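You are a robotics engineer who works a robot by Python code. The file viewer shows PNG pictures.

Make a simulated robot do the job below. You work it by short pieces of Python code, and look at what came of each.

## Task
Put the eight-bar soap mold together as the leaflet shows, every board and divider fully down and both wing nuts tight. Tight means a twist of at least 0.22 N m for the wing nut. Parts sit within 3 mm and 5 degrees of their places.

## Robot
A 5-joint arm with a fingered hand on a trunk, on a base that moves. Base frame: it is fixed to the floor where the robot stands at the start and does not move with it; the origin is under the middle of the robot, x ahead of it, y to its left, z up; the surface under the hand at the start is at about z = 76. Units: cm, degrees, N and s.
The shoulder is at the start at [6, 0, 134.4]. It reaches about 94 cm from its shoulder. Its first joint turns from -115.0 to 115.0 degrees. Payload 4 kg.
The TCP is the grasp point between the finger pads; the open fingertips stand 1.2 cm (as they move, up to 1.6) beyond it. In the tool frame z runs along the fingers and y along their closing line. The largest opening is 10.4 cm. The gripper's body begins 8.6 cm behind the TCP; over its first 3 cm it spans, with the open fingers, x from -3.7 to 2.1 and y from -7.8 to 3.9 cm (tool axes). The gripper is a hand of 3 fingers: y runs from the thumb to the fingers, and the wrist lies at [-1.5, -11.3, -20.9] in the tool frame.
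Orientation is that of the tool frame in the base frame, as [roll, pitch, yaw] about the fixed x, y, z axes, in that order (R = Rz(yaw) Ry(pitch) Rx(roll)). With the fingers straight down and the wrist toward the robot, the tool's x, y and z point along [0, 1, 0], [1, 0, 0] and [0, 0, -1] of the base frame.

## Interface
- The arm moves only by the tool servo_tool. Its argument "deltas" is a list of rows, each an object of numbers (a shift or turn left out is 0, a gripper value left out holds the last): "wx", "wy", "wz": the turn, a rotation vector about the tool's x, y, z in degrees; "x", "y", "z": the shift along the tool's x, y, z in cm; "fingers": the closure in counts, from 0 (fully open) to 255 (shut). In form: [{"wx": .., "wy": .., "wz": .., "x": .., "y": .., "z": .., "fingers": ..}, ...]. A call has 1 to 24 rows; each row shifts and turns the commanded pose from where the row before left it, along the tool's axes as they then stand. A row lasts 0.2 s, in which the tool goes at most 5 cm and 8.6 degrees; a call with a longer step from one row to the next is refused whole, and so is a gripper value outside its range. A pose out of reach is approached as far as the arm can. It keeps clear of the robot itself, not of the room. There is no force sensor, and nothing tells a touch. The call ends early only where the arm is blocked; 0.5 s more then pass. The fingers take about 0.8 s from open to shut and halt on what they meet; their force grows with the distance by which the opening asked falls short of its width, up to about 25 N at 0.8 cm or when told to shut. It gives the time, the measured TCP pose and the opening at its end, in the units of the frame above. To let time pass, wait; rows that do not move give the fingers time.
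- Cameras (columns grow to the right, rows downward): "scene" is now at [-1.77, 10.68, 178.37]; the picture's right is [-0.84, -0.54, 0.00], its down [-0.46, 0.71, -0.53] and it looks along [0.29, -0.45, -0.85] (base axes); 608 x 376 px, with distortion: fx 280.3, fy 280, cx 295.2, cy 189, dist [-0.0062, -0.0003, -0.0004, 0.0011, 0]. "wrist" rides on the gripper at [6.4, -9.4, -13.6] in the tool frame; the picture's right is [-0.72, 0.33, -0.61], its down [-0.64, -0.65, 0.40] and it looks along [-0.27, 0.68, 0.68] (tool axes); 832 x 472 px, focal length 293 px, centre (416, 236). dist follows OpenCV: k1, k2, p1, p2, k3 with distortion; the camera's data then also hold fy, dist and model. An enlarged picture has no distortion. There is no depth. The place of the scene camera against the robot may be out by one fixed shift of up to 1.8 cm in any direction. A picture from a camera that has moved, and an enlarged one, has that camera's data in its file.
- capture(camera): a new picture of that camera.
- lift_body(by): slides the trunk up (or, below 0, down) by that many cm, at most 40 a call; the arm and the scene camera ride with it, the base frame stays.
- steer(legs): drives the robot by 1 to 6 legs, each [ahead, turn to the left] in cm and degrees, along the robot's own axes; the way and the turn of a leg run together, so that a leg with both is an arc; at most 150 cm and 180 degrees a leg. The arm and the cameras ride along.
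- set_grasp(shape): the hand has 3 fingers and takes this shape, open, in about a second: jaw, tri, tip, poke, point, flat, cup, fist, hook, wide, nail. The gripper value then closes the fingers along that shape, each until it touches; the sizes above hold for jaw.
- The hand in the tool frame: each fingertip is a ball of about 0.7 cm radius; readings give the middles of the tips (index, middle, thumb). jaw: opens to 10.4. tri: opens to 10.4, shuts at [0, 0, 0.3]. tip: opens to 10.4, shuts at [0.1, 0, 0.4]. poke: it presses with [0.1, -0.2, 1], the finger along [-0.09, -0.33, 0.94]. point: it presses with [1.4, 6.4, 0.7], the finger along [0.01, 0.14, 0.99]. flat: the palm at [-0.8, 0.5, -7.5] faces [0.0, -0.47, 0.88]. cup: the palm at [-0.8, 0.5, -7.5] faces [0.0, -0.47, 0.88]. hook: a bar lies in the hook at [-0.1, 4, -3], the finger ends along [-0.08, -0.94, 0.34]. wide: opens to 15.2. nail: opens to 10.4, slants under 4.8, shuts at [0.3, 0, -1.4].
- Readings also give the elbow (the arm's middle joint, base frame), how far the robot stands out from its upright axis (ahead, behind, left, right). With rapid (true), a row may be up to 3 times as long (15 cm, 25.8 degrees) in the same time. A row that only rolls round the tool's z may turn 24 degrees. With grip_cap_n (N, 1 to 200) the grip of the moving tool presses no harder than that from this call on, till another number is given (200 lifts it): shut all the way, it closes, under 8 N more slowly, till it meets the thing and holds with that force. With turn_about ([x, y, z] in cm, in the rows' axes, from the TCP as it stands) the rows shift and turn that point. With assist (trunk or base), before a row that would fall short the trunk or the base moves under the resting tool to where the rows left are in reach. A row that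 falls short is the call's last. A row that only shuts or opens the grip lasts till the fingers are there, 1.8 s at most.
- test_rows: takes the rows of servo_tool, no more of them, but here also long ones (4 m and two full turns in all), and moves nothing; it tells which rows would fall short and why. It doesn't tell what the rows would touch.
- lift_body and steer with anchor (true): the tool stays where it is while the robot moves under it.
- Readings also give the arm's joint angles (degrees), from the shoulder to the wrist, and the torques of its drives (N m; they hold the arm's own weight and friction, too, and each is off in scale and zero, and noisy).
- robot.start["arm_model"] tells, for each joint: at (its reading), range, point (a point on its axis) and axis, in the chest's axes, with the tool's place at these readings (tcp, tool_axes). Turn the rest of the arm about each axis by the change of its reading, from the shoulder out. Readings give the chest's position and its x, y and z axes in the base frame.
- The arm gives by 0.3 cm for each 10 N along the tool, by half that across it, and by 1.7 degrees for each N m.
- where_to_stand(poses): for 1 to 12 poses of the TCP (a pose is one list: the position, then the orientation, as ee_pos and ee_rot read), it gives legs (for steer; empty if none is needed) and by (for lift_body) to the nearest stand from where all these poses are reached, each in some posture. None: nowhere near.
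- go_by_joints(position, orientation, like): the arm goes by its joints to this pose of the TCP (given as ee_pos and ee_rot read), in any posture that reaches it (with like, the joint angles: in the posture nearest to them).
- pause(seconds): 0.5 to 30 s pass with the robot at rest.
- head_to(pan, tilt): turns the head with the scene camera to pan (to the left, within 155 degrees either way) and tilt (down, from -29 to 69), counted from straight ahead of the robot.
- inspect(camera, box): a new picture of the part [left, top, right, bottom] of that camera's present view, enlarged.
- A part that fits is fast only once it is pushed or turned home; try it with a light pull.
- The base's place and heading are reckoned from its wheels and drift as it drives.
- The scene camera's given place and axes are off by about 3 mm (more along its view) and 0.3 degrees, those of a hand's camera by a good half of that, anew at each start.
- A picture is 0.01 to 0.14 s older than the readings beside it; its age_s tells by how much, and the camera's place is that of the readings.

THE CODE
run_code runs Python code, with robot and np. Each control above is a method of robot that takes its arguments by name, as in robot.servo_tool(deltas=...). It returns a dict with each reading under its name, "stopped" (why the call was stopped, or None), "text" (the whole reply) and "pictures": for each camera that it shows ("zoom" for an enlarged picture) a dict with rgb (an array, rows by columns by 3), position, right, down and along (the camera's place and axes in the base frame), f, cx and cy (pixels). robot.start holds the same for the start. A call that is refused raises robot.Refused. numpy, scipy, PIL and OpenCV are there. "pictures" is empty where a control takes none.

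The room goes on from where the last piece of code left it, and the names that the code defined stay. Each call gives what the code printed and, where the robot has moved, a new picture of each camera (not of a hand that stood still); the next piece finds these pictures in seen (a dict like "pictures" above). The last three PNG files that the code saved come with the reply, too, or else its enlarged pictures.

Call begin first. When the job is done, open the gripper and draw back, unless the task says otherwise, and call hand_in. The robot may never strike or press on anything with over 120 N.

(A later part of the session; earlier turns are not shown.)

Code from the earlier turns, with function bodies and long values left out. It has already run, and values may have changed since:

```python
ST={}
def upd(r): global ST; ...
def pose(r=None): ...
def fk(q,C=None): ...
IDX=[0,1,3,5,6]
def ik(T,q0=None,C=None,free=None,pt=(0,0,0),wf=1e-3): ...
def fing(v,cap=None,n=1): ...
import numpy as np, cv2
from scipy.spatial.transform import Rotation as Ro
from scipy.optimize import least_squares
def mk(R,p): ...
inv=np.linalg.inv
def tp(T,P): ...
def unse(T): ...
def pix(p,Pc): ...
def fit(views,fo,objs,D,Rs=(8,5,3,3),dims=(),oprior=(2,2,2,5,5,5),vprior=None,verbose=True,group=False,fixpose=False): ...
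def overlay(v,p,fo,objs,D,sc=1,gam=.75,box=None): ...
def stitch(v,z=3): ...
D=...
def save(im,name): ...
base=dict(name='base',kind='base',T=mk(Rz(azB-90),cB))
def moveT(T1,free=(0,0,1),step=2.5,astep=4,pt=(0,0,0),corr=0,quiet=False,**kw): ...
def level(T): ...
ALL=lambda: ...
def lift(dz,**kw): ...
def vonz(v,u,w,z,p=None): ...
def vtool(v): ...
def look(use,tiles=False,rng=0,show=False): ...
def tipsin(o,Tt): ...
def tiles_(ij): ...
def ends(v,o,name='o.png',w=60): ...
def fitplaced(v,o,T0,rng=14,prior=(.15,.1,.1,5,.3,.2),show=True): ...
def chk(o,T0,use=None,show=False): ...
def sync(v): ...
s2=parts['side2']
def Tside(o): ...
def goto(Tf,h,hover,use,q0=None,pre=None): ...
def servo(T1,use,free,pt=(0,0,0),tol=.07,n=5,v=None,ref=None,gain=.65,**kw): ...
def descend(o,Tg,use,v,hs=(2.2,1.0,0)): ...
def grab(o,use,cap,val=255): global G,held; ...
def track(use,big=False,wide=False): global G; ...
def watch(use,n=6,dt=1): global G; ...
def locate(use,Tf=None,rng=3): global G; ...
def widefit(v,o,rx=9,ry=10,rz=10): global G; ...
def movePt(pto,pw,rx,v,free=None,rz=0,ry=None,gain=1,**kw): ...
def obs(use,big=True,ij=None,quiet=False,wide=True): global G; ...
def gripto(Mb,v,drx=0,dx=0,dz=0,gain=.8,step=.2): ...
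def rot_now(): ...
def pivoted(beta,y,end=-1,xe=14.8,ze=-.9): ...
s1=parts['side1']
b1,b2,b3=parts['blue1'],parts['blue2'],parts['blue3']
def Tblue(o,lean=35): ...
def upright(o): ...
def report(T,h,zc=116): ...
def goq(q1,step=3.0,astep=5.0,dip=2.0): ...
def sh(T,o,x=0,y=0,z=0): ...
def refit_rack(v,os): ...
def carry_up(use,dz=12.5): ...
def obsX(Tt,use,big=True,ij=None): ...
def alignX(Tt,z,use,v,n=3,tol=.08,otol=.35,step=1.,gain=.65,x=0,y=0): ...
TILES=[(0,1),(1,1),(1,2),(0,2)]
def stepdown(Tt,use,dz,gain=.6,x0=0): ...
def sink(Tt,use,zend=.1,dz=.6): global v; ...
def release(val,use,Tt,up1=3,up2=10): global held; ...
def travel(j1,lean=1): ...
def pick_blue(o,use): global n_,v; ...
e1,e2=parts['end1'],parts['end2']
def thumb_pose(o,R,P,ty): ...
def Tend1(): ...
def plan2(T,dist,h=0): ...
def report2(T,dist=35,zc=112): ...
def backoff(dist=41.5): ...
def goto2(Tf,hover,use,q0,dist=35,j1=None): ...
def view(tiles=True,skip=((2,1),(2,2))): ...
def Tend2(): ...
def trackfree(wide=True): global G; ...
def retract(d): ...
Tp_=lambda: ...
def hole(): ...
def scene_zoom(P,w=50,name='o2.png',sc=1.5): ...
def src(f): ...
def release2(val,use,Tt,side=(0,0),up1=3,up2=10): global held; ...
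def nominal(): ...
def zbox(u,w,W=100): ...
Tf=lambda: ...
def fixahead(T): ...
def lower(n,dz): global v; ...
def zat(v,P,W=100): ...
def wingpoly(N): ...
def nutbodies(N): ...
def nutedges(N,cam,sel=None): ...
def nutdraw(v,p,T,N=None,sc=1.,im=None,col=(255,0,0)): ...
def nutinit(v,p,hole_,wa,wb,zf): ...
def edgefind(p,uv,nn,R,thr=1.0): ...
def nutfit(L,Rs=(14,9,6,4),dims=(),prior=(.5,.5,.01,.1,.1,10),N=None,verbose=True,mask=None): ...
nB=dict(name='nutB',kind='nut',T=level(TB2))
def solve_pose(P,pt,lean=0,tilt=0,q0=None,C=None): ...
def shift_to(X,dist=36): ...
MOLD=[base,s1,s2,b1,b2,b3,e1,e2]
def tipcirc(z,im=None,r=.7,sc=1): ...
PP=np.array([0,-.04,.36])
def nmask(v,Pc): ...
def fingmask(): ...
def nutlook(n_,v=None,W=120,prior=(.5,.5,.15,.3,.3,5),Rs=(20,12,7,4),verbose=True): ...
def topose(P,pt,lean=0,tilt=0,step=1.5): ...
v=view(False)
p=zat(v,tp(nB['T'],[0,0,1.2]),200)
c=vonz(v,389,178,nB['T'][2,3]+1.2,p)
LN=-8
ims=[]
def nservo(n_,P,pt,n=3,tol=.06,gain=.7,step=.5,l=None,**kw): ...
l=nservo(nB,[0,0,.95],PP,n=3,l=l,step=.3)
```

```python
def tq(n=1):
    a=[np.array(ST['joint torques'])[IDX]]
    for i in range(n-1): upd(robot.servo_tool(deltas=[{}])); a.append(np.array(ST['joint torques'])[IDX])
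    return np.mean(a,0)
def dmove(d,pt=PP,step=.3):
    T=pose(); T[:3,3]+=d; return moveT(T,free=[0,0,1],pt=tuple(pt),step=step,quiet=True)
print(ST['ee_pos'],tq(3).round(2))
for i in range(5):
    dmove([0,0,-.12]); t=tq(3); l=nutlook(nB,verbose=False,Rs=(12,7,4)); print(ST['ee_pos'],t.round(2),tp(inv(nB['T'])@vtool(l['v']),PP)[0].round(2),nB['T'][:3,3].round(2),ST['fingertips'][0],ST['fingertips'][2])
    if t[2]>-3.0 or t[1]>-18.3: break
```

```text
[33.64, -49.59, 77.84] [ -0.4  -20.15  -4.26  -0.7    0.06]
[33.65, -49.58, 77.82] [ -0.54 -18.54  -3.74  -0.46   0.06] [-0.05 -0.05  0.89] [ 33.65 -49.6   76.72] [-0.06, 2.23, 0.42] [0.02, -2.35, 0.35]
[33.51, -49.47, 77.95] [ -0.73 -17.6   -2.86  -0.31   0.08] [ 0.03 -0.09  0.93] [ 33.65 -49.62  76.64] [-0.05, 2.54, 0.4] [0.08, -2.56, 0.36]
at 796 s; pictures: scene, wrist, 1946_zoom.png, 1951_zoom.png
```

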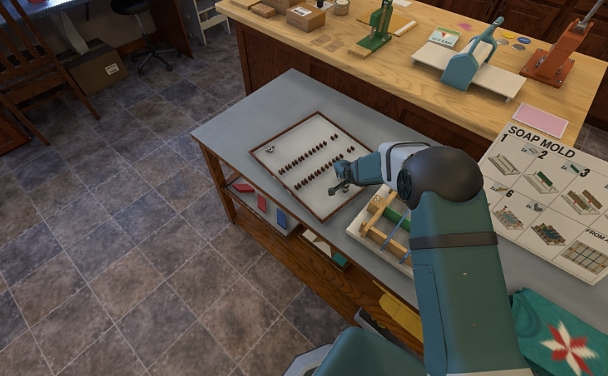

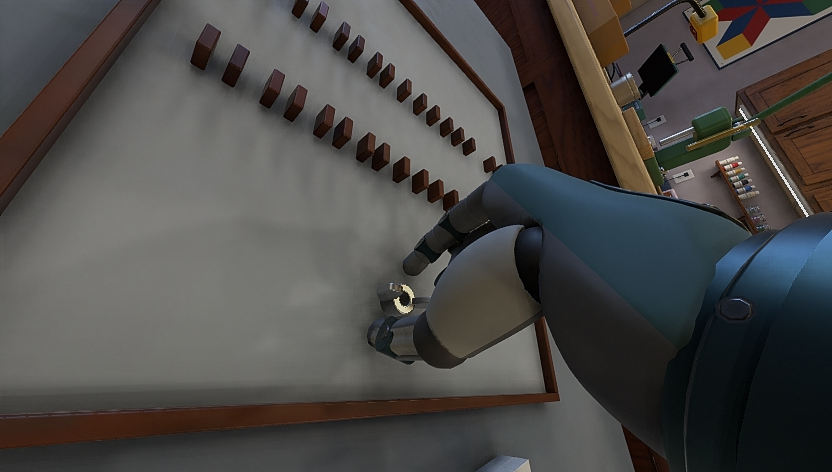

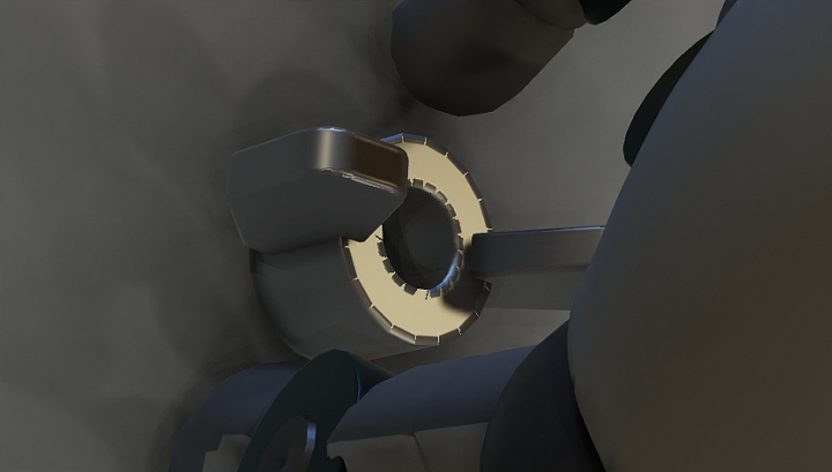

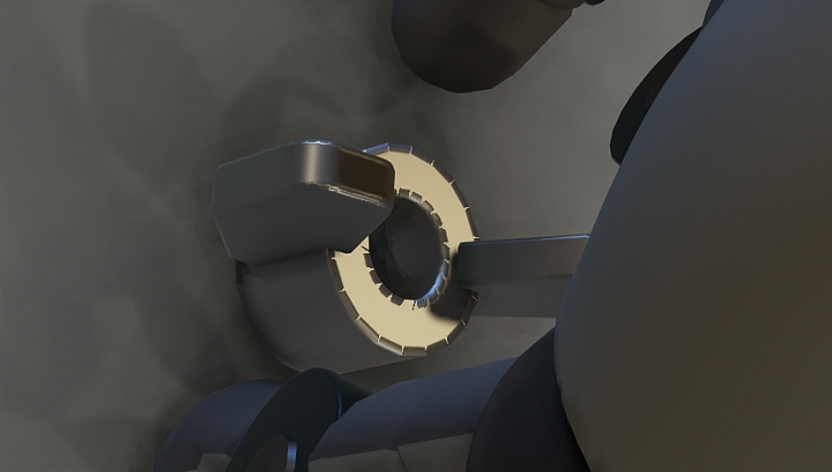

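```python
dmove([0,0,.25]); print(tq(2).round(2),ST['fingertips'])
l=nutlook(nB,verbose=False,Rs=(12,7,4)); print(tp(inv(nB['T'])@vtool(l['v']),PP)[0].round(2))
T0=nB['T'].copy(); fing(255,cap=7); fing(255); print(ST['grip_width'],ST['fingertips'],tq(2).round(2))
l=nutlook(nB,prior=(.3,.3,.15,5,5,8)); print(tp(inv(nB['T'])@vtool(l['v']),PP)[0].round(2),unse(inv(T0)@nB['T']).round(2),tipsin(nB,vtool(l['v'])).round(2))
save(tipcirc(l['p'],nutdraw(l['v'],l['p'],l['T'],sc=1.5),sc=1.5),'o1.png')
```

```text
[ -0.45 -19.94  -4.52  -0.67   0.05] [[0.04, 2.25, 0.34], [-0.9, -0.41, -4.72], [-0.04, -2.32, 0.32]]
[-0.03 -0.06  0.9 ]
1.24 [[0.06, 1.22, 0.43], [-0.75, -0.36, -5.63], [-0.02, -1.6, 0.3]] [ -0.4  -20.11  -4.56  -0.72   0.11]
  nut (35, 46) d [ 0.28  0.09  0.2  -0.17 -2.42  0.17] sd [0.05 0.02 0.05 0.43 0.36 0.33]
[-0.29 -0.16  0.7 ] [ 0.28  0.09  0.2  -0.17 -2.42  0.17] [[-0.84 -1.29  0.65]
 [ 0.12  0.14  6.89]
 [ 0.43  1.23  0.74]]
at 799 s; pictures: scene, wrist, o1.png
```

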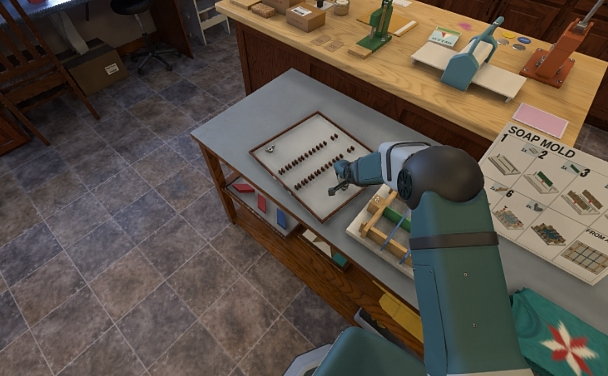

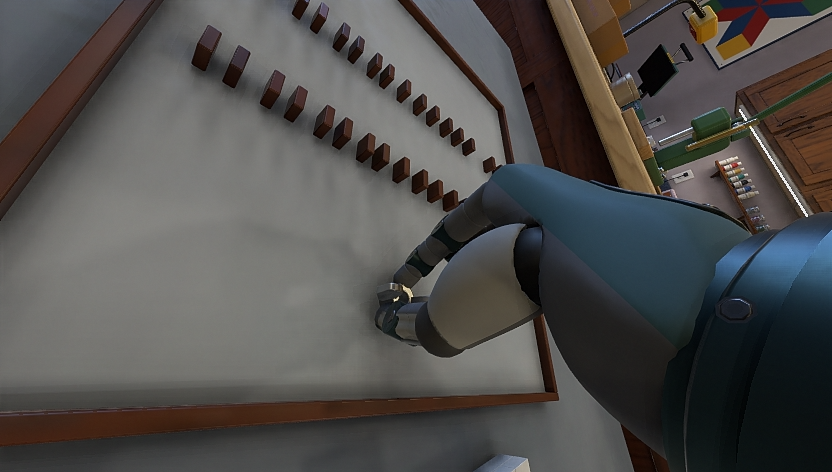

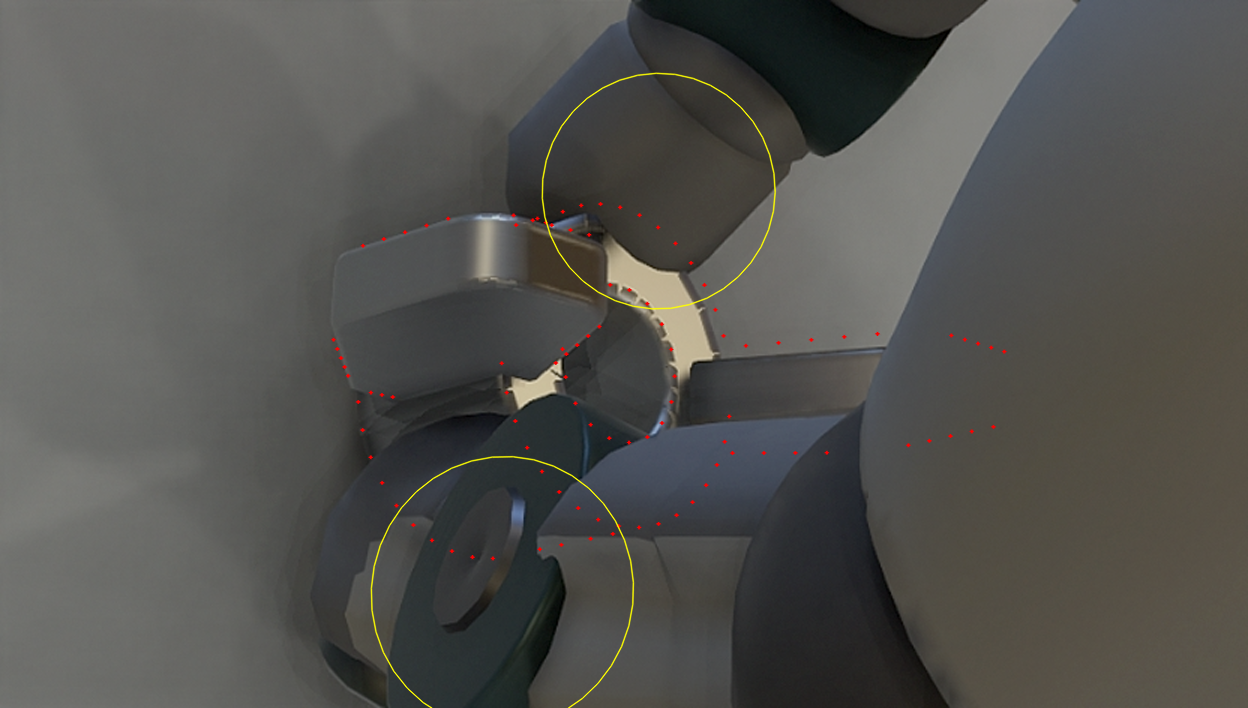

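```python
def z2full(p,uv): 
    uv=np.array(uv,float); return (uv+.5-[p['cx'],p['cy']])/p['f']*292.6+[416,236]-.5
pg=l['p']
POLY=[z2full(pg,np.array(q)/1.5) for q in ([(490,200),(495,120),(620,0),(1100,0),(820,175),(705,285),(650,280),(600,245),(590,205)],[(300,708),(300,560),(360,445),(450,402),(520,400),(560,384),(600,395),(660,422),(850,402),(870,330),(1060,0),(1300,0),(1300,708)])]
def fingmask2():
    M=fingmask(); M4=cv2.resize(M,None,fx=4,fy=4,interpolation=cv2.INTER_NEAREST)
    if ST['grip_width']<1.7:
        for q in POLY: cv2.fillPoly(M4,[np.round((q+.5)*4-.5).astype(np.int32)],1)
    return M4
def nmask(v,Pc):
    uv=np.round((pix(v['full'],Pc)+.5)*4-.5).astype(int); M=v['nmask']; uv[:,0]=uv[:,0].clip(0,M.shape[1]-1); uv[:,1]=uv[:,1].clip(0,M.shape[0]-1); return M[uv[:,1],uv[:,0]]==0
def nutlook(n_,v=None,W=120,prior=(.5,.5,.15,.3,.3,5),Rs=(20,12,7,4),verbose=True):
    v=v or view(False); v['nmask']=fingmask2(); p=zat(v,tp(n_['T'],[0,0,1.2]),W); l=dict(v=v,p=p,T=n_['T'].copy()); nutfit([l],Rs=Rs,prior=prior,mask=nmask,verbose=verbose); n_['T']=l['T']; return l
def ndraw(l,sc=1.):
    im=nutdraw(l['v'],l['p'],l['T'],sc=sc); return im
nB['T']=T0.copy(); l=nutlook(nB,prior=(.3,.3,.02,2,2,8),Rs=(30,20,12,7,4)); print(unse(inv(T0)@nB['T']).round(2),tipsin(nB,vtool(l['v'])).round(2).tolist())
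GN=inv(vtool(l['v']))@nB['T']; ims=[ndraw(l)]
lift(2.5,step=.4,pt=PP)
v=view(False); nB['T']=vtool(v)@GN; l=nutlook(nB,v,prior=(.03,.03,.03,3,3,5)); G2=inv(vtool(v))@nB['T']; print(unse(inv(GN)@G2).round(2),ST['grip_width'],ST['fingertips']); ims.append(ndraw(l))
save(np.vstack(ims),'o1.png')
```

```text
nut (32, 38) d [ 0.12  0.1  -0.    0.75 -2.26 -1.51] sd [0.02 0.01 0.02 0.55 0.33 0.4 ]
[ 0.12  0.1  -0.    0.75 -2.26 -1.51] [[-0.64, -1.31, 0.86], [0.26, 0.25, 7.08], [0.56, 1.25, 0.91]]
  move err [ 0.02 -0.02  0.12] ori [0. 0. 0.] q [-43.6  56.3  87.3  -1.5 -13. ]
  nut (26, 33) d [ 0.03 -0.02 -0.02  0.64 -1.08 -2.21] sd [0.02 0.02 0.02 0.71 0.36 0.54]
[ 0.03 -0.02 -0.02  0.64 -1.08 -2.21] 1.33 [[0.06, 1.22, 0.43], [-0.76, -0.21, -5.92], [0.08, -1.53, 0.15]]
at 801 s; pictures: scene, wrist, o1.png
```

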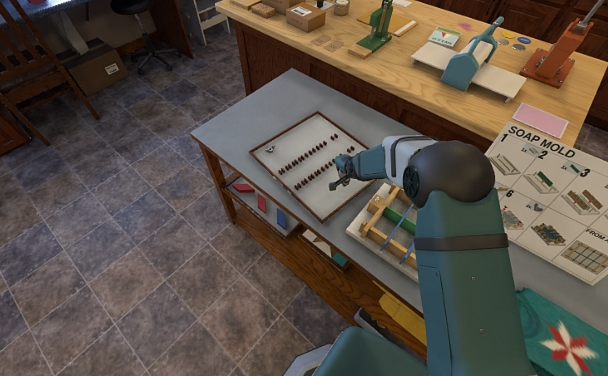

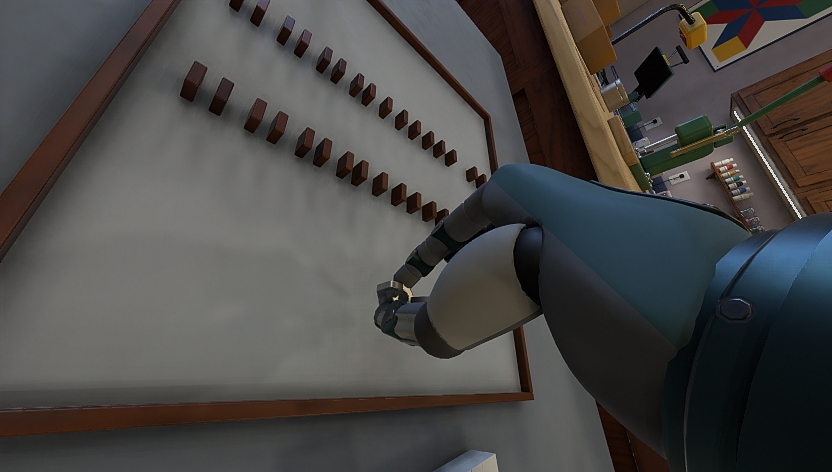

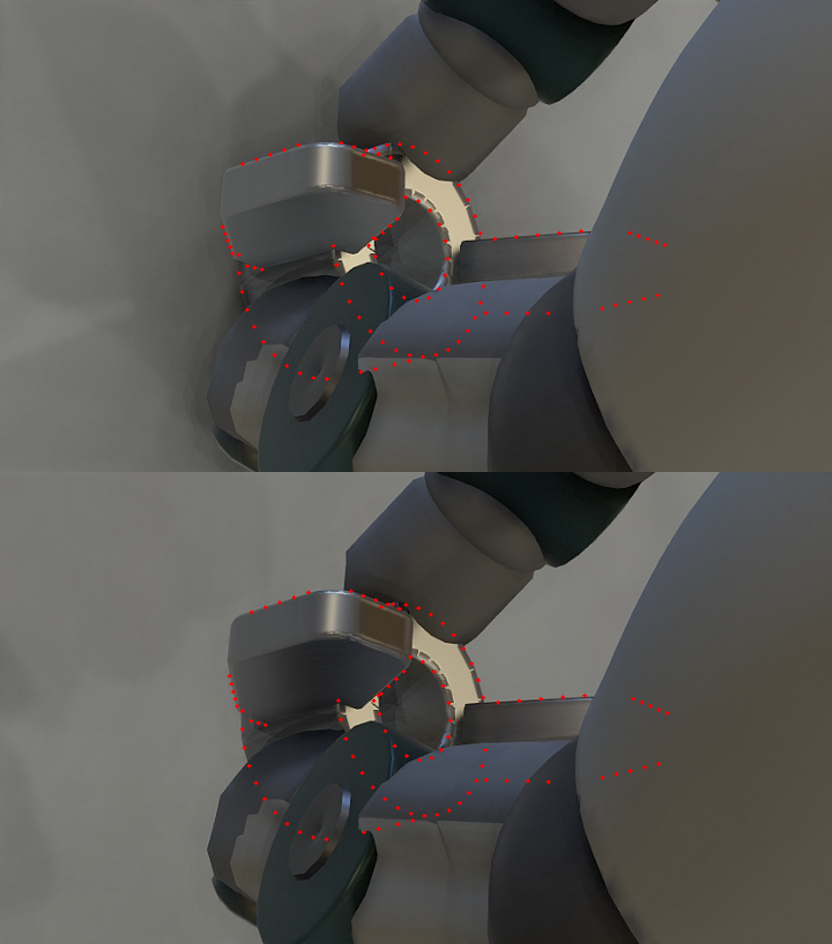

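```python
GN=G2; heldN=nB
def nut_target(P,G_=None):
    """tool pose that holds the nut upright with its bottom centre at P; yaw free"""
    G_=GN if G_ is None else G_; cur=pose()@G_; T=mk(level(cur)[:3,:3],P)@inv(G_)
    q,e,eo=ik(T,free=[0,0,1],pt=G_[:3,3]); assert e<.02; return fk(q)
lift(10,step=1.2,pt=PP)
SX=-D['sx']
moveT(nut_target(tp(base['T'],[SX,0,10])[0]),free=[0,0,1],pt=tuple(GN[:3,3]),step=1.2)
v=locate(MOLD,rng=.5)
nB['T']=vtool(v)@GN; l=nutlook(nB,v,prior=(.03,.03,.03,3,3,5)); G2=inv(vtool(v))@nB['T']; print(unse(inv(GN)@G2).round(2)); GN=G2
M=inv(base['T'])@nB['T']; print(M[:3,3].round(2),M[:3,2].round(3))
im=overlay(v,stitch(v),MOLD,ALL(),D,sc=1); nutdraw(v,stitch(v),nB['T'],im=im,col=(0,255,0)); save(im[500:,400:1700],'o1.png')
scene_zoom(nB['T'][:3,3],w=70,name='o2.png')
```

```text
move err [-0.22  0.17 -0.06] ori [ 0.06 -0.08  0.01] q [-43.6  44.4  90.2   7.5 -13. ]
  move err [ 0.05 -0.08 -0.09] ori [ 0.08 -0.24 -0.2 ] q [-35.3  33.6 115.4 -10.  -14.2]
  coarse [0.25 0.   0.   0.   0.   0.  ] score 2.82
  coarse [0.  0.1 0.  0.  0.  0. ] score 3.57
  fit base inl 56/72 med 0.67
  fit side1 inl 48/69 med 0.71
  fit side2 inl 52/62 med 0.30
  fit blue3 inl 65/75 med 0.48
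  fit end1 inl 55/162 med 1.69
  d base [-0.059 -0.015 -0.003  0.06   0.137  0.029] sd [0.006 0.009 0.016 0.054 0.08  0.028]
  reloc shift [ 0.19  0.09 -0.    0.    0.    0.03]
  nut (26, 34) d [ 0.02 -0.01 -0.03  1.2  -1.39  1.24] sd [0.02 0.02 0.02 0.65 0.34 0.53]
[ 0.02 -0.01 -0.03  1.2  -1.39  1.24]
[-15.53   0.     9.91] [-0.012  0.026  1.   ]
at 806 s; pictures: scene, wrist, o1.png, o2.png
```

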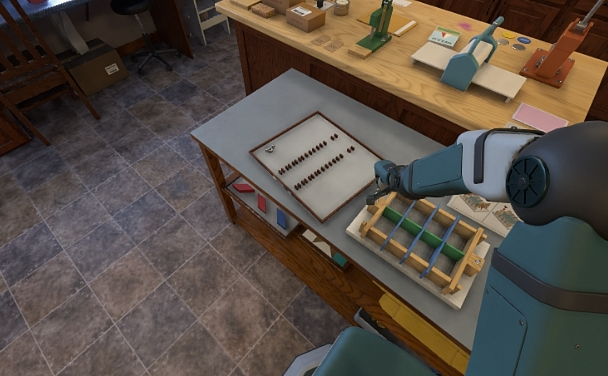

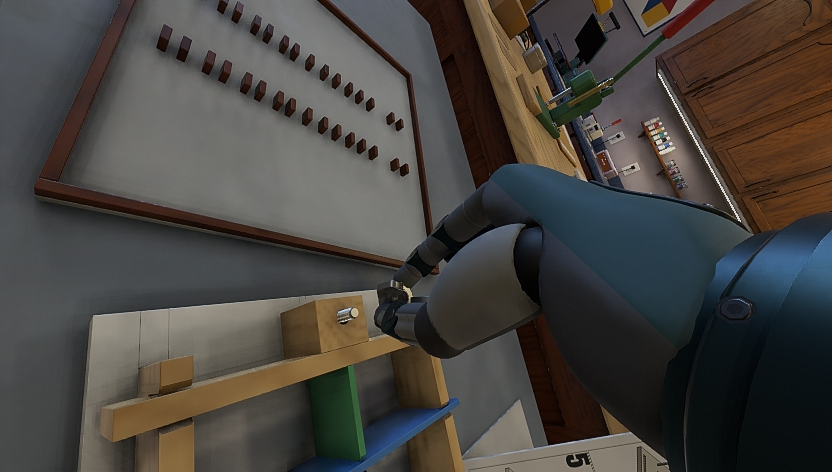

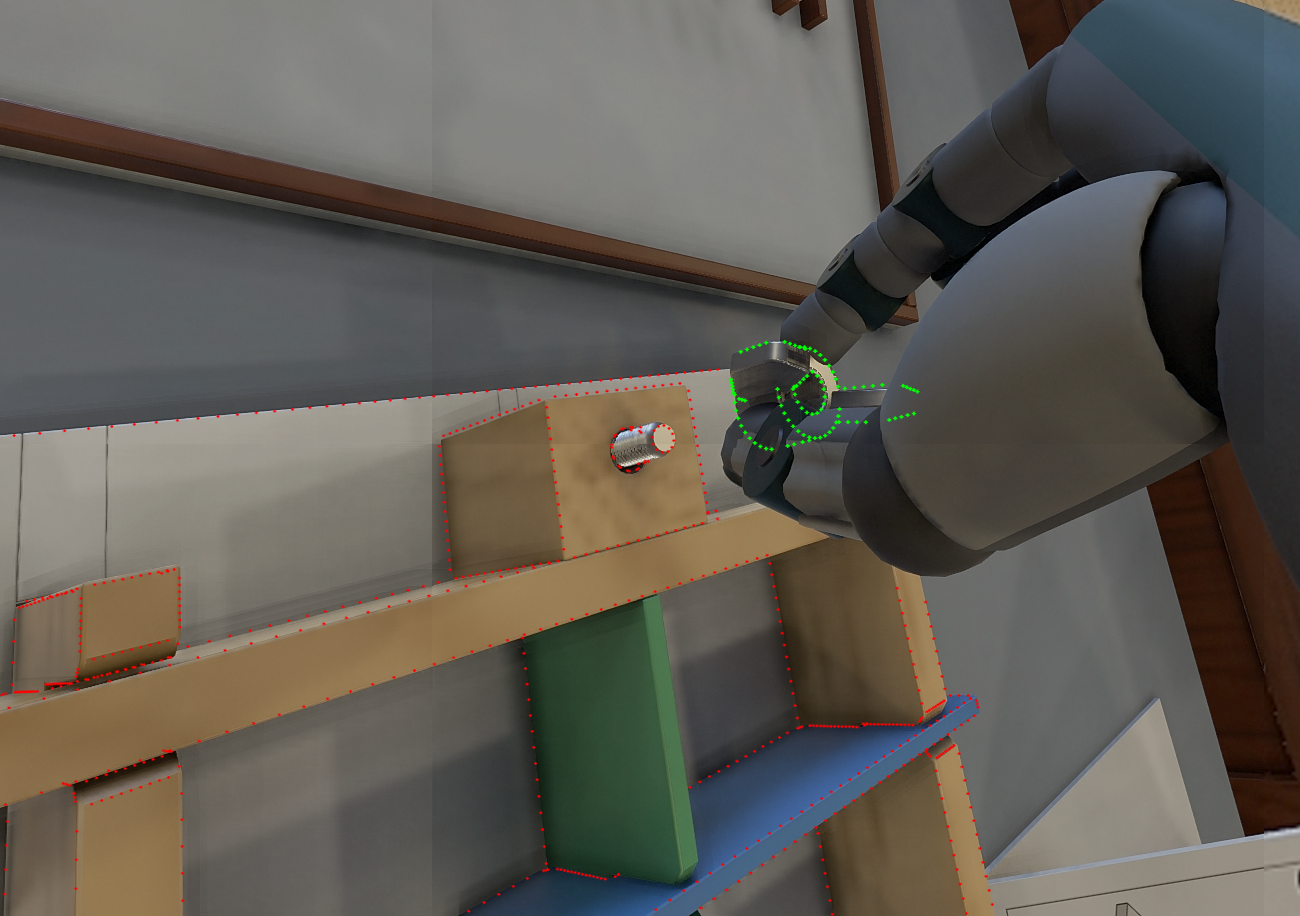

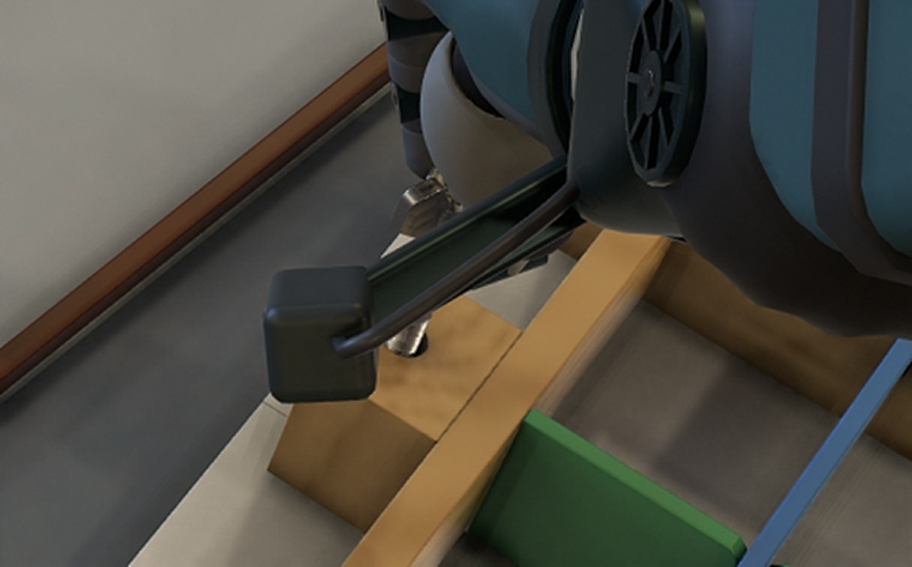

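```python
def refit_parts(v,os_):
    for o in os_:
        o['prior']=(.1,.1,.1,1,.3,.3); fit([v],[o],ALL(),D,Rs=(6,4,3),verbose=False); print('  ',o['name'],unse(inv(base['T'])@o['T']).round(2))
def studtip(v,sx,W=70):
    c=tp(base['T'],[sx,0,D['sh']])[0]; p=zat(v,c,W); a=np.linspace(0,2*np.pi,24,endpoint=False); cc=np.c_[np.cos(a),np.sin(a),0*a]; x=np.array([0,0,D['str']])
    f=lambda x,cc=cc: pix(p,tp(inv(v['Tc'])@base['T'],np.array([sx+x[0],x[1],D['sh']])+cc*x[2]))
    for R in (14,8,5):
        uv=f(x); t=np.roll(uv,-1,0)-np.roll(uv,1,0); t/=np.linalg.norm(t,axis=1)[:,None]; nn=np.c_[-t[:,1],t[:,0]]; q,ok,w=edgefind(p,uv,nn,R)
        x=least_squares(lambda x:np.r_[(((f(x)-q)*nn).sum(1))[ok],(x[2]-D['str'])/.01],x,loss='cauchy',f_scale=1.5).x
    im=cv2.resize(p['rgb'],None,fx=1,fy=1).copy()
    for u,w in f(x): cv2.circle(im,(int(u),int(w)),2,(255,0,0),-1)
    return x,im
UL=[base,s1,s2,b3,e1]
v=look([base,s1,s2,b3],tiles=tiles_(TILES)); refit_parts(v,[e1])
x,im=studtip(v,SX); print('stud',x.round(3))
def nobs(n_,U,prior=(.04,.04,.03,3,3,5),quiet=False):
    global GN
    v=look(U,tiles=tiles_(TILES)); n_['T']=vtool(v)@GN; l=nutlook(n_,v,prior=prior,verbose=False,Rs=(14,9,6,4)); G2=inv(vtool(v))@n_['T']; dG=unse(inv(GN)@G2); GN=G2
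    M=inv(base['T'])@n_['T']; print('  nut',(M[:3,3]-[SX,0,0]).round(2),'tilt',np.degrees(M[:2,2]).round(1),'yaw %.1f'%np.degrees(np.arctan2(M[1,0],M[0,0])),'dG',dG.round(2),l['inl'],'tq',np.array(ST['joint torques'])[IDX]); return l
def nstep(n_,z,xy=(0,0),gain=.7,upright=False,step=.2):
    M=inv(base['T'])@n_['T']; e=M[:3,3]-[SX+xy[0],xy[1],z]; e[:2]-=(1-gain)*np.clip(e[:2],-.2,.2); T=pose(); pt=GN[:3,3]; P=tp(T,pt)[0]-base['T'][:3,:3]@e; R=T[:3,:3]
    if upright: R=Ro.from_rotvec(np.cross(n_['T'][:3,2],base['T'][:3,2])).as_matrix()@R
    moveT(mk(R,P-R@pt),free=[0,0,1],pt=tuple(pt),step=step,quiet=True)
l=nobs(nB,UL); nstep(nB,7.6,x[:2],upright=True,step=.6); l=nobs(nB,UL); x2,im2=studtip(l['v'],SX); print('stud',x2.round(3))
save(np.vstack([im,im2,ndraw(l)]),'o1.png')
```

```text
end1 [-12.73   0.     0.04   0.07  -0.17  89.89]
stud [-0.006  0.024  0.299]
  nut [-0.1   0.01  9.88] tilt [-0.3  1.6] yaw -108.0 dG [ 0.   -0.02 -0.01 -0.33 -0.19  0.03] (29, 34) tq [ -0.21 -15.26  -4.28  -0.72   0.05]
  nut [0.07 0.12 7.63] tilt [0.5 0. ] yaw -107.2 dG [ 0.   -0.02 -0.   -0.78 -0.14  0.03] (29, 34) tq [ -0.45 -15.22  -4.08  -0.83   0.09]
stud [-0.013  0.036  0.299]
at 807 s; pictures: scene, wrist, o1.png
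```

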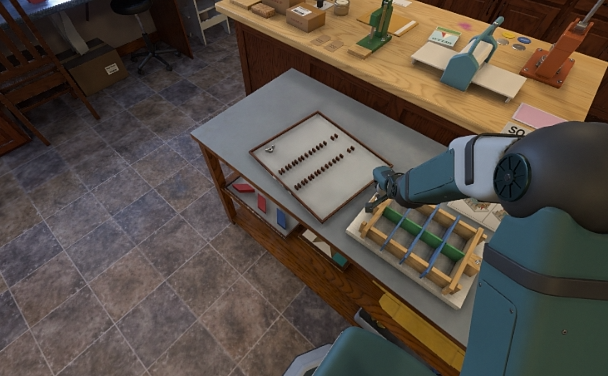

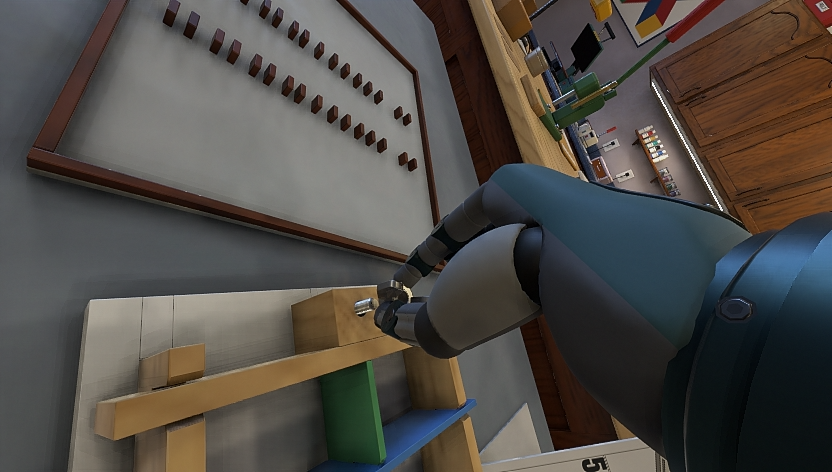

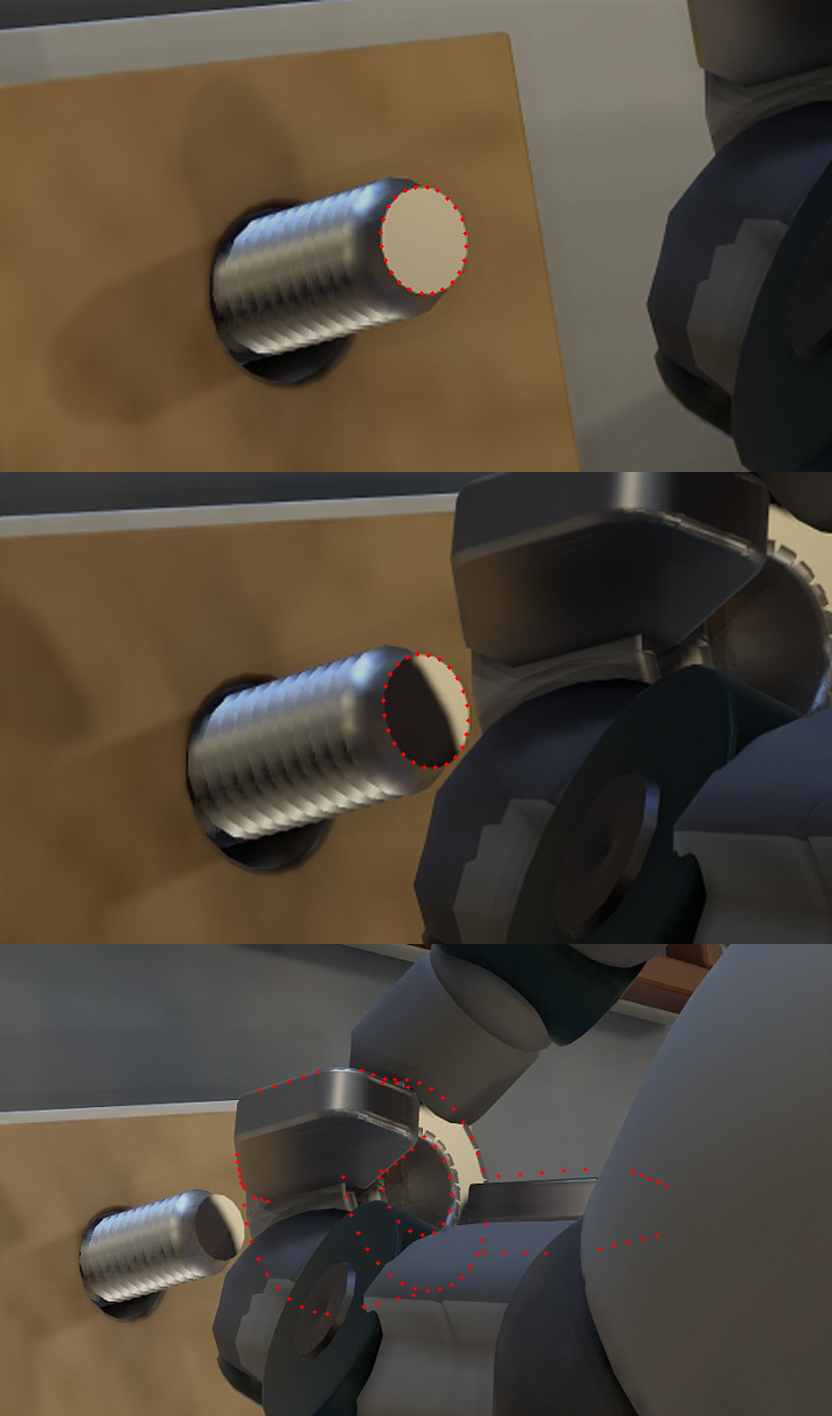

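```python
XY=np.array([-.01,.03]); print(tq(3).round(2))
nstep(nB,6.95,XY); l=nobs(nB,UL)
for i in range(3):
    e=(inv(base['T'])@nB['T'])[:2,3]-[SX,0]-XY
    if np.abs(e).max()<.045: break
    nstep(nB,6.85,XY,gain=.6); l=nobs(nB,UL)
ims=[]
for z in (6.6,6.42,6.25):
    nstep(nB,z,XY,gain=.5); t=tq(3); l=nobs(nB,UL); print(t.round(2),ST['fingertips'][0],ST['fingertips'][2]); ims.append(ndraw(l))
    if t[2]>-3.3: break
save(np.vstack(ims),'o1.png')
```

```text
[ -0.29 -15.61  -4.03  -0.77   0.09]
  nut [ 0.09 -0.06  6.88] tilt [ 1.  -0.9] yaw -107.4 dG [ 0.01  0.03  0.   -0.8   0.78 -0.19] (31, 34) tq [ -0.32 -16.26  -3.85  -0.71   0.06]
  nut [ 0.04 -0.01  6.92] tilt [ 1.1 -0.9] yaw -107.4 dG [ 0.   -0.    0.01 -0.04  0.   -0.04] (29, 34) tq [ -0.53 -15.48  -3.63  -0.9    0.04]
  nut [-0.07  0.11  6.85] tilt [ 1.1 -1. ] yaw -107.3 dG [-0.   -0.    0.    0.02  0.11  0.13] (29, 34) tq [ -0.38 -15.71  -3.72  -0.82   0.07]
  nut [-0.06  0.08  6.82] tilt [ 1.  -0.9] yaw -106.9 dG [ 0.01  0.01  0.    0.11 -0.09  0.4 ] (33, 35) tq [ -0.43 -16.61  -3.49  -0.85   0.06]
  nut [-0.04  0.07  6.67] tilt [ 1.1 -1.2] yaw -105.6 dG [-0.03  0.01  0.02 -0.17  0.31  1.29] (30, 35) tq [ -0.43 -15.25  -3.28  -0.71   0.08]
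[ -0.36 -15.4   -3.41  -0.72   0.08] [0.2, 1.03, 0.39] [-0.06, -1.49, 0.3]
  nut [ 0.02 -0.05  6.39] tilt [3.6 0.7] yaw -107.0 dG [ 0.03  0.01 -0.02 -1.85 -2.51 -1.53] (27, 31) tq [ -0.37 -15.81  -4.36  -0.9   -0.01]
[ -0.45 -15.95  -4.16  -0.89   0.04] [0.2, 1.03, 0.39] [-0.05, -1.62, 0.33]
  nut [-0.01 -0.08  6.23] tilt [4.7 1.7] yaw -107.2 dG [ 0.02 -0.01 -0.01 -0.78 -1.3  -0.33] (27, 31) tq [ -0.24 -16.12  -4.1   -0.88   0.06]
[ -0.42 -15.91  -4.03  -0.93   0.08] [0.2, 1.03, 0.39] [-0.05, -1.62, 0.33]
at 814 s; pictures: scene, wrist, o1.png
```

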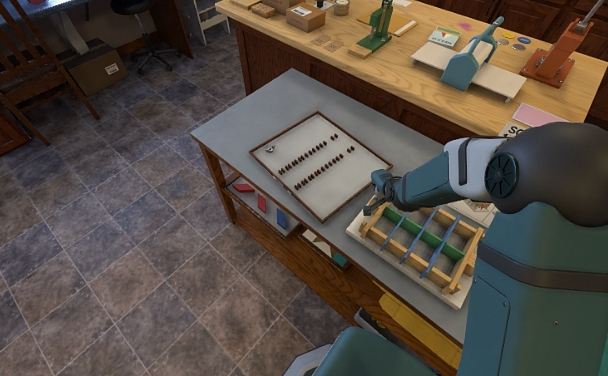

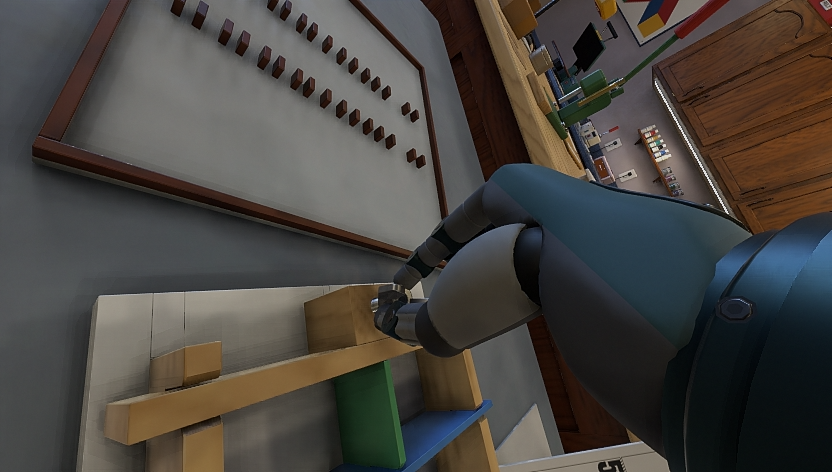

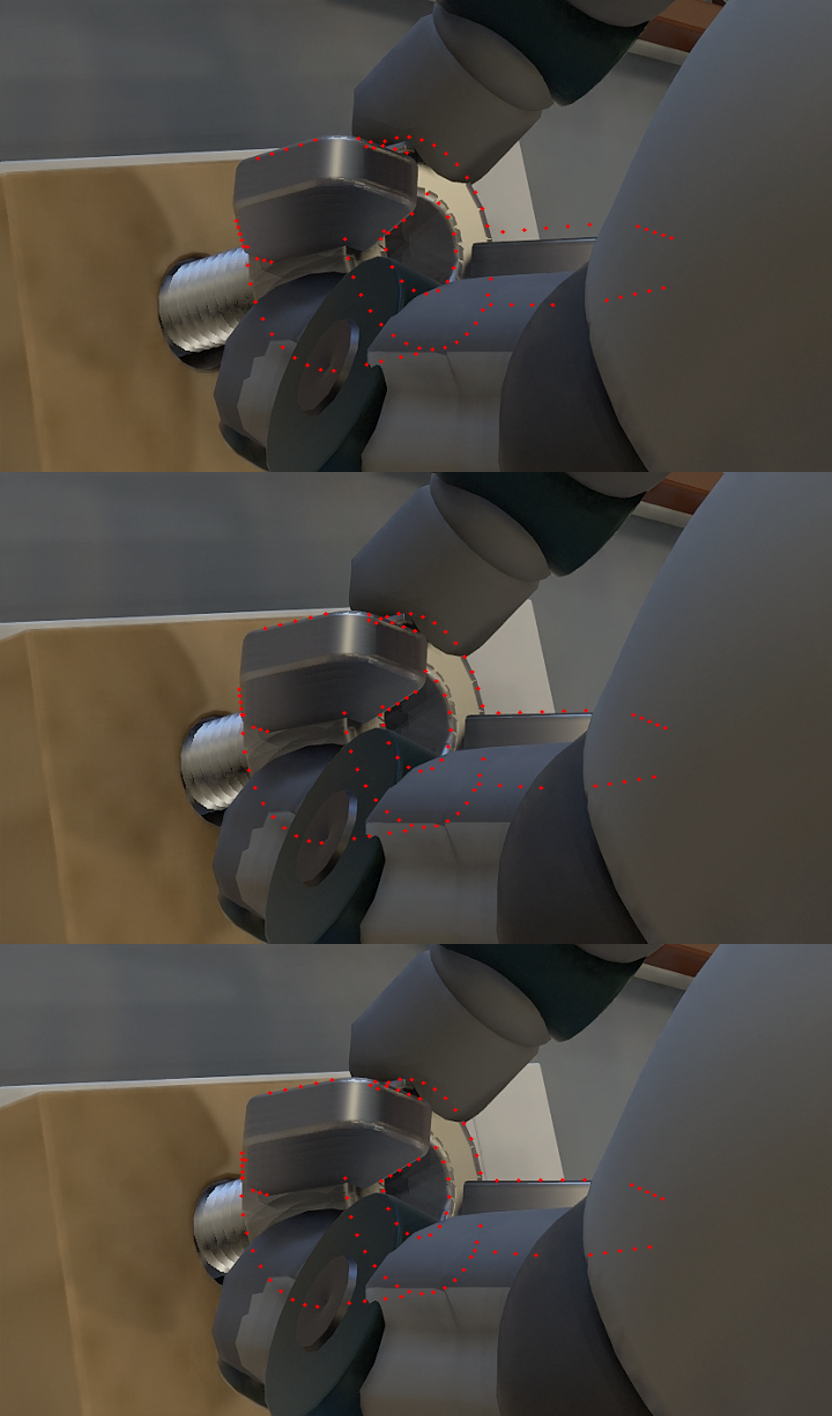

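```python
ims=[]
for k in range(3):
    z0=(inv(base['T'])@nB['T'])[2,3]
    nstep(nB,z0-.15,XY,gain=.5); t=tq(2); l=nobs(nB,UL); print(t.round(2),ST['fingertips'][0],ST['fingertips'][2]); ims.append(ndraw(l))
    if t[2]>-3.1 or z0-(inv(base['T'])@nB['T'])[2,3]<.04: break
save(np.vstack(ims),'o1.png')
```

```text
nut [-0.03  0.    5.98] tilt [8.7 3. ] yaw -108.6 dG [ 0.06 -0.02 -0.04 -3.45 -2.61 -1.54] (30, 37) tq [ -0.46 -16.41  -3.78  -1.09   0.09]
[ -0.14 -16.16  -4.12  -1.13   0.05] [0.2, 1.03, 0.39] [-0.05, -1.62, 0.33]
  nut [-0.09 -0.1   5.84] tilt [2.7 1.1] yaw -107.3 dG [ 0.    0.06 -0.    4.95  3.78  1.85] (30, 33) tq [  0.07 -16.01  -4.98  -1.21   0.03]
[  0.1  -16.16  -5.04  -1.23   0.04] [0.2, 1.03, 0.39] [0.13, -1.59, 0.32]
  nut [-0.   -0.11  5.71] tilt [ 0.1 -0.6] yaw -108.4 dG [ 0.01  0.02  0.01  2.05  2.46 -1.29] (33, 35) tq [  1.31 -16.59  -4.63  -1.18  -0.02]
[  1.42 -16.33  -4.66  -1.18  -0.02] [0.2, 1.03, 0.39] [0.13, -1.59, 0.32]
at 817 s; pictures: scene, wrist, o1.png
```

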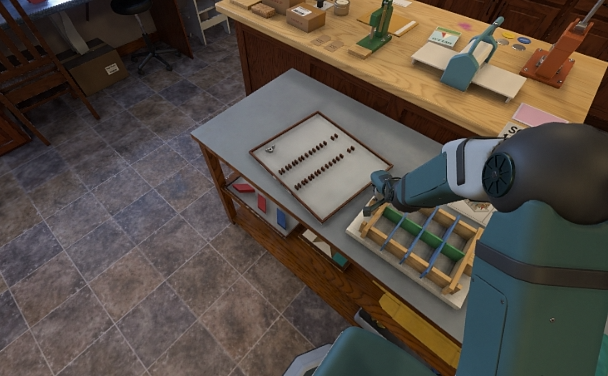

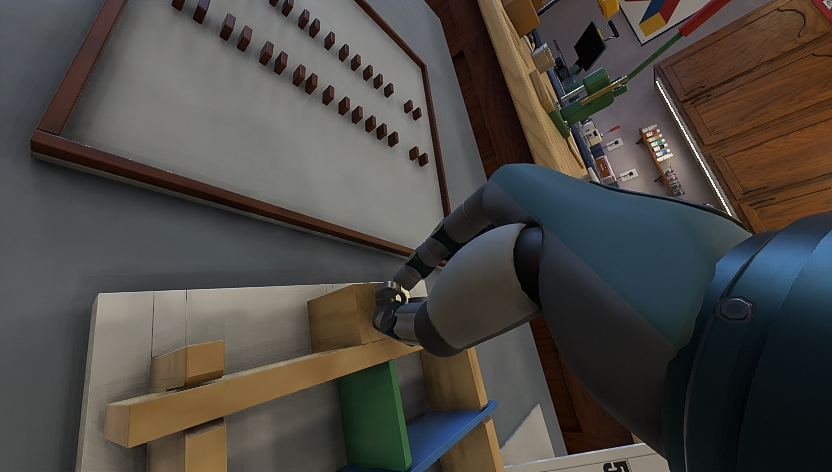

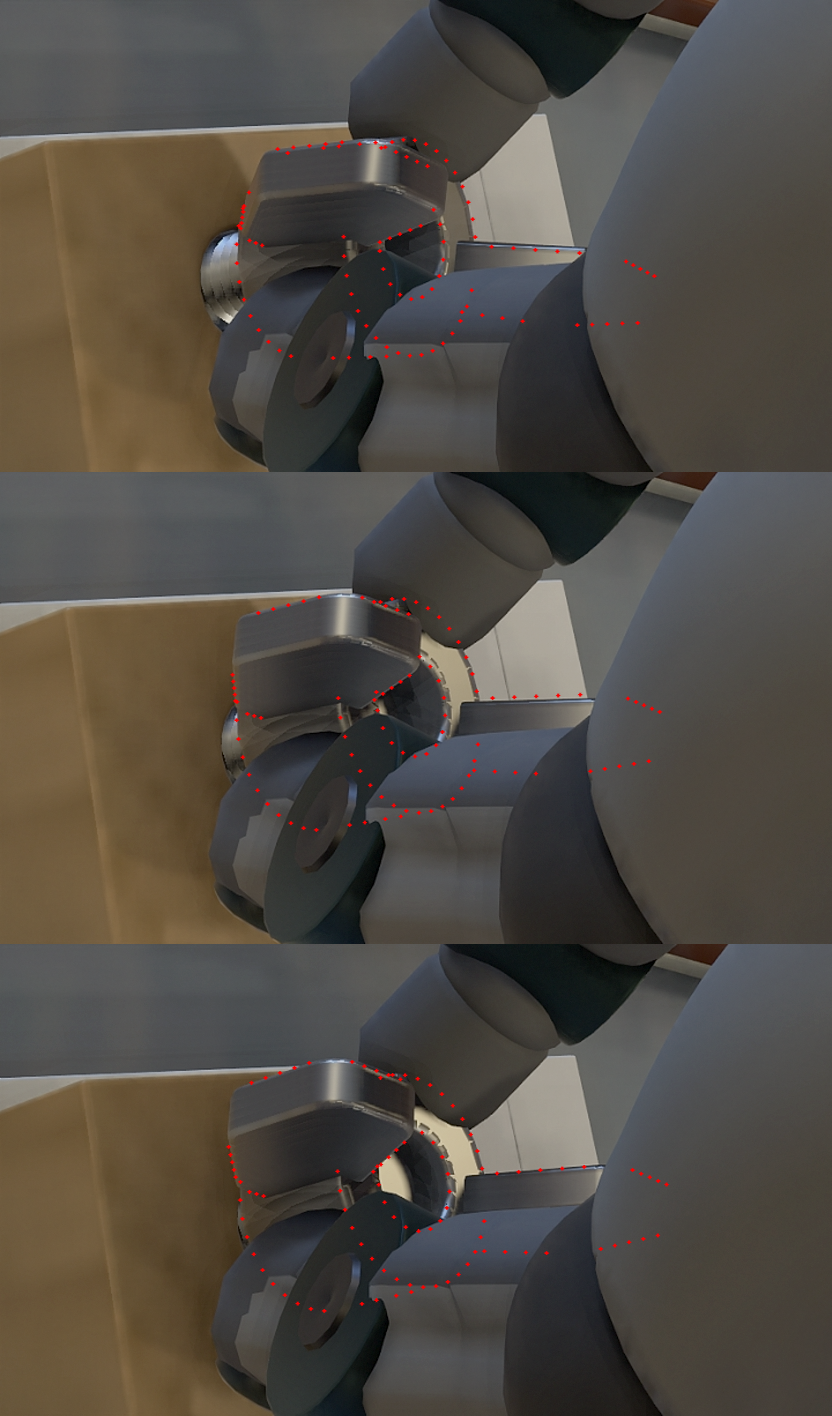

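```python
ims=[]
for k in range(3):
    M=inv(base['T'])@nB['T']; z0=M[2,3]
    dmove(base['T'][:3,:3]@[-.06*(k==0),-.06*(k==0),-.12]); t=tq(2); l=nobs(nB,UL); print(t.round(2),ST['fingertips'][0],ST['fingertips'][2]); ims.append(ndraw(l))
    if t[2]>-3.1 or z0-(inv(base['T'])@nB['T'])[2,3]<.04: break
save(np.vstack(ims),'o1.png')
```

```text
nut [-0.01 -0.14  5.69] tilt [-0.2  0.9] yaw -107.4 dG [ 0.   -0.    0.    0.89 -1.33  0.97] (25, 33) tq [  1.04 -15.45  -3.52  -0.75   0.  ]
[  0.72 -14.99  -3.6   -0.77   0.03] [0.2, 1.03, 0.39] [0.13, -1.59, 0.32]
at 817 s; pictures: scene, wrist, o1.png
```

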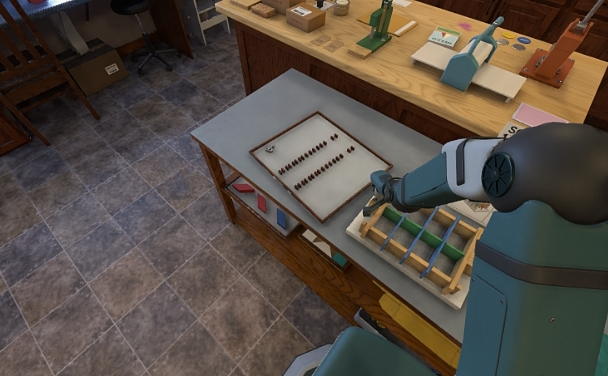

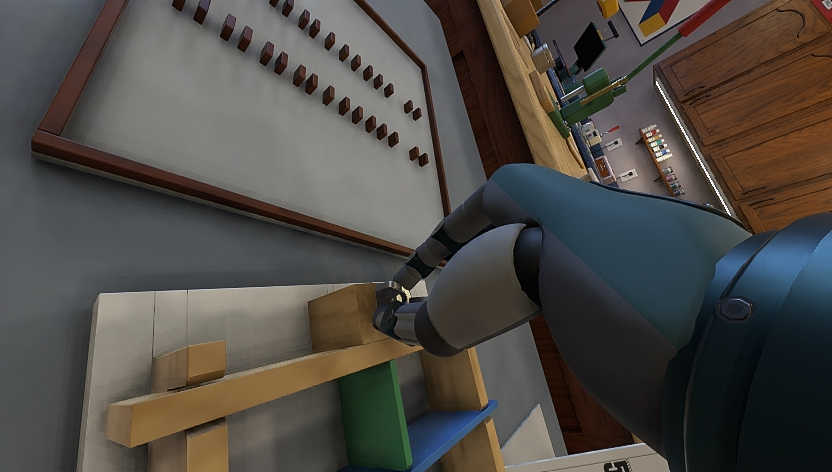

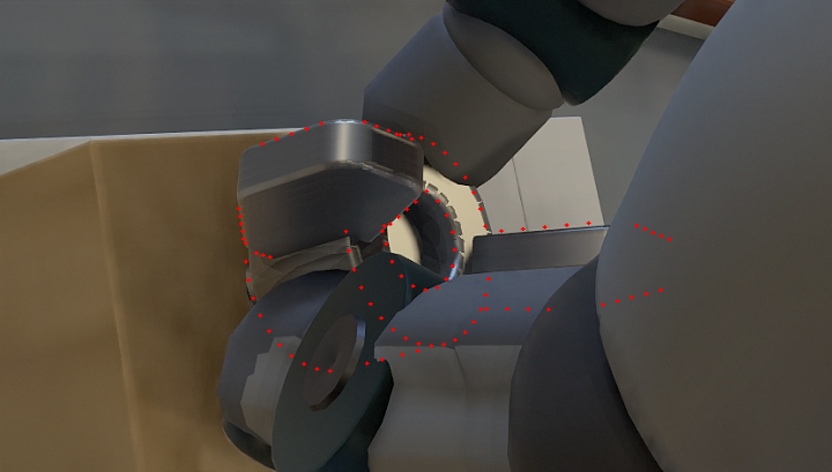

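```python
for k in range(2):
    dmove(base['T'][:3,:3]@[-.03,-.03,-.12]); t=tq(2); l=nobs(nB,UL); print(t.round(2),ST['fingertips'][0],ST['fingertips'][2],ST['ee_pos'])
    if t[2]>-2.6: break
save(ndraw(l,1.5),'o1.png')
```

```text
nut [-0.   -0.11  5.66] tilt [-0.4  0.7] yaw -107.6 dG [-0.01 -0.02  0.02  0.1   0.16 -0.27] (25, 34) tq [  1.52 -14.61  -2.72  -0.47  -0.11]
[  1.7  -14.42  -2.81  -0.48  -0.11] [0.2, 1.03, 0.39] [0.13, -1.59, 0.32] [28.0, -61.49, 85.22]
  nut [-0.01 -0.07  5.63] tilt [-0.3  0.4] yaw -107.5 dG [-0.05  0.02  0.03 -0.18  0.25  0.17] (25, 34) tq [  0.45 -14.29  -3.07  -0.59  -0.04]
[  0.48 -13.76  -3.21  -0.6   -0.03] [0.2, 1.03, 0.39] [0.13, -1.59, 0.32] [28.01, -61.46, 85.17]
at 819 s; pictures: scene, wrist, o1.png
```

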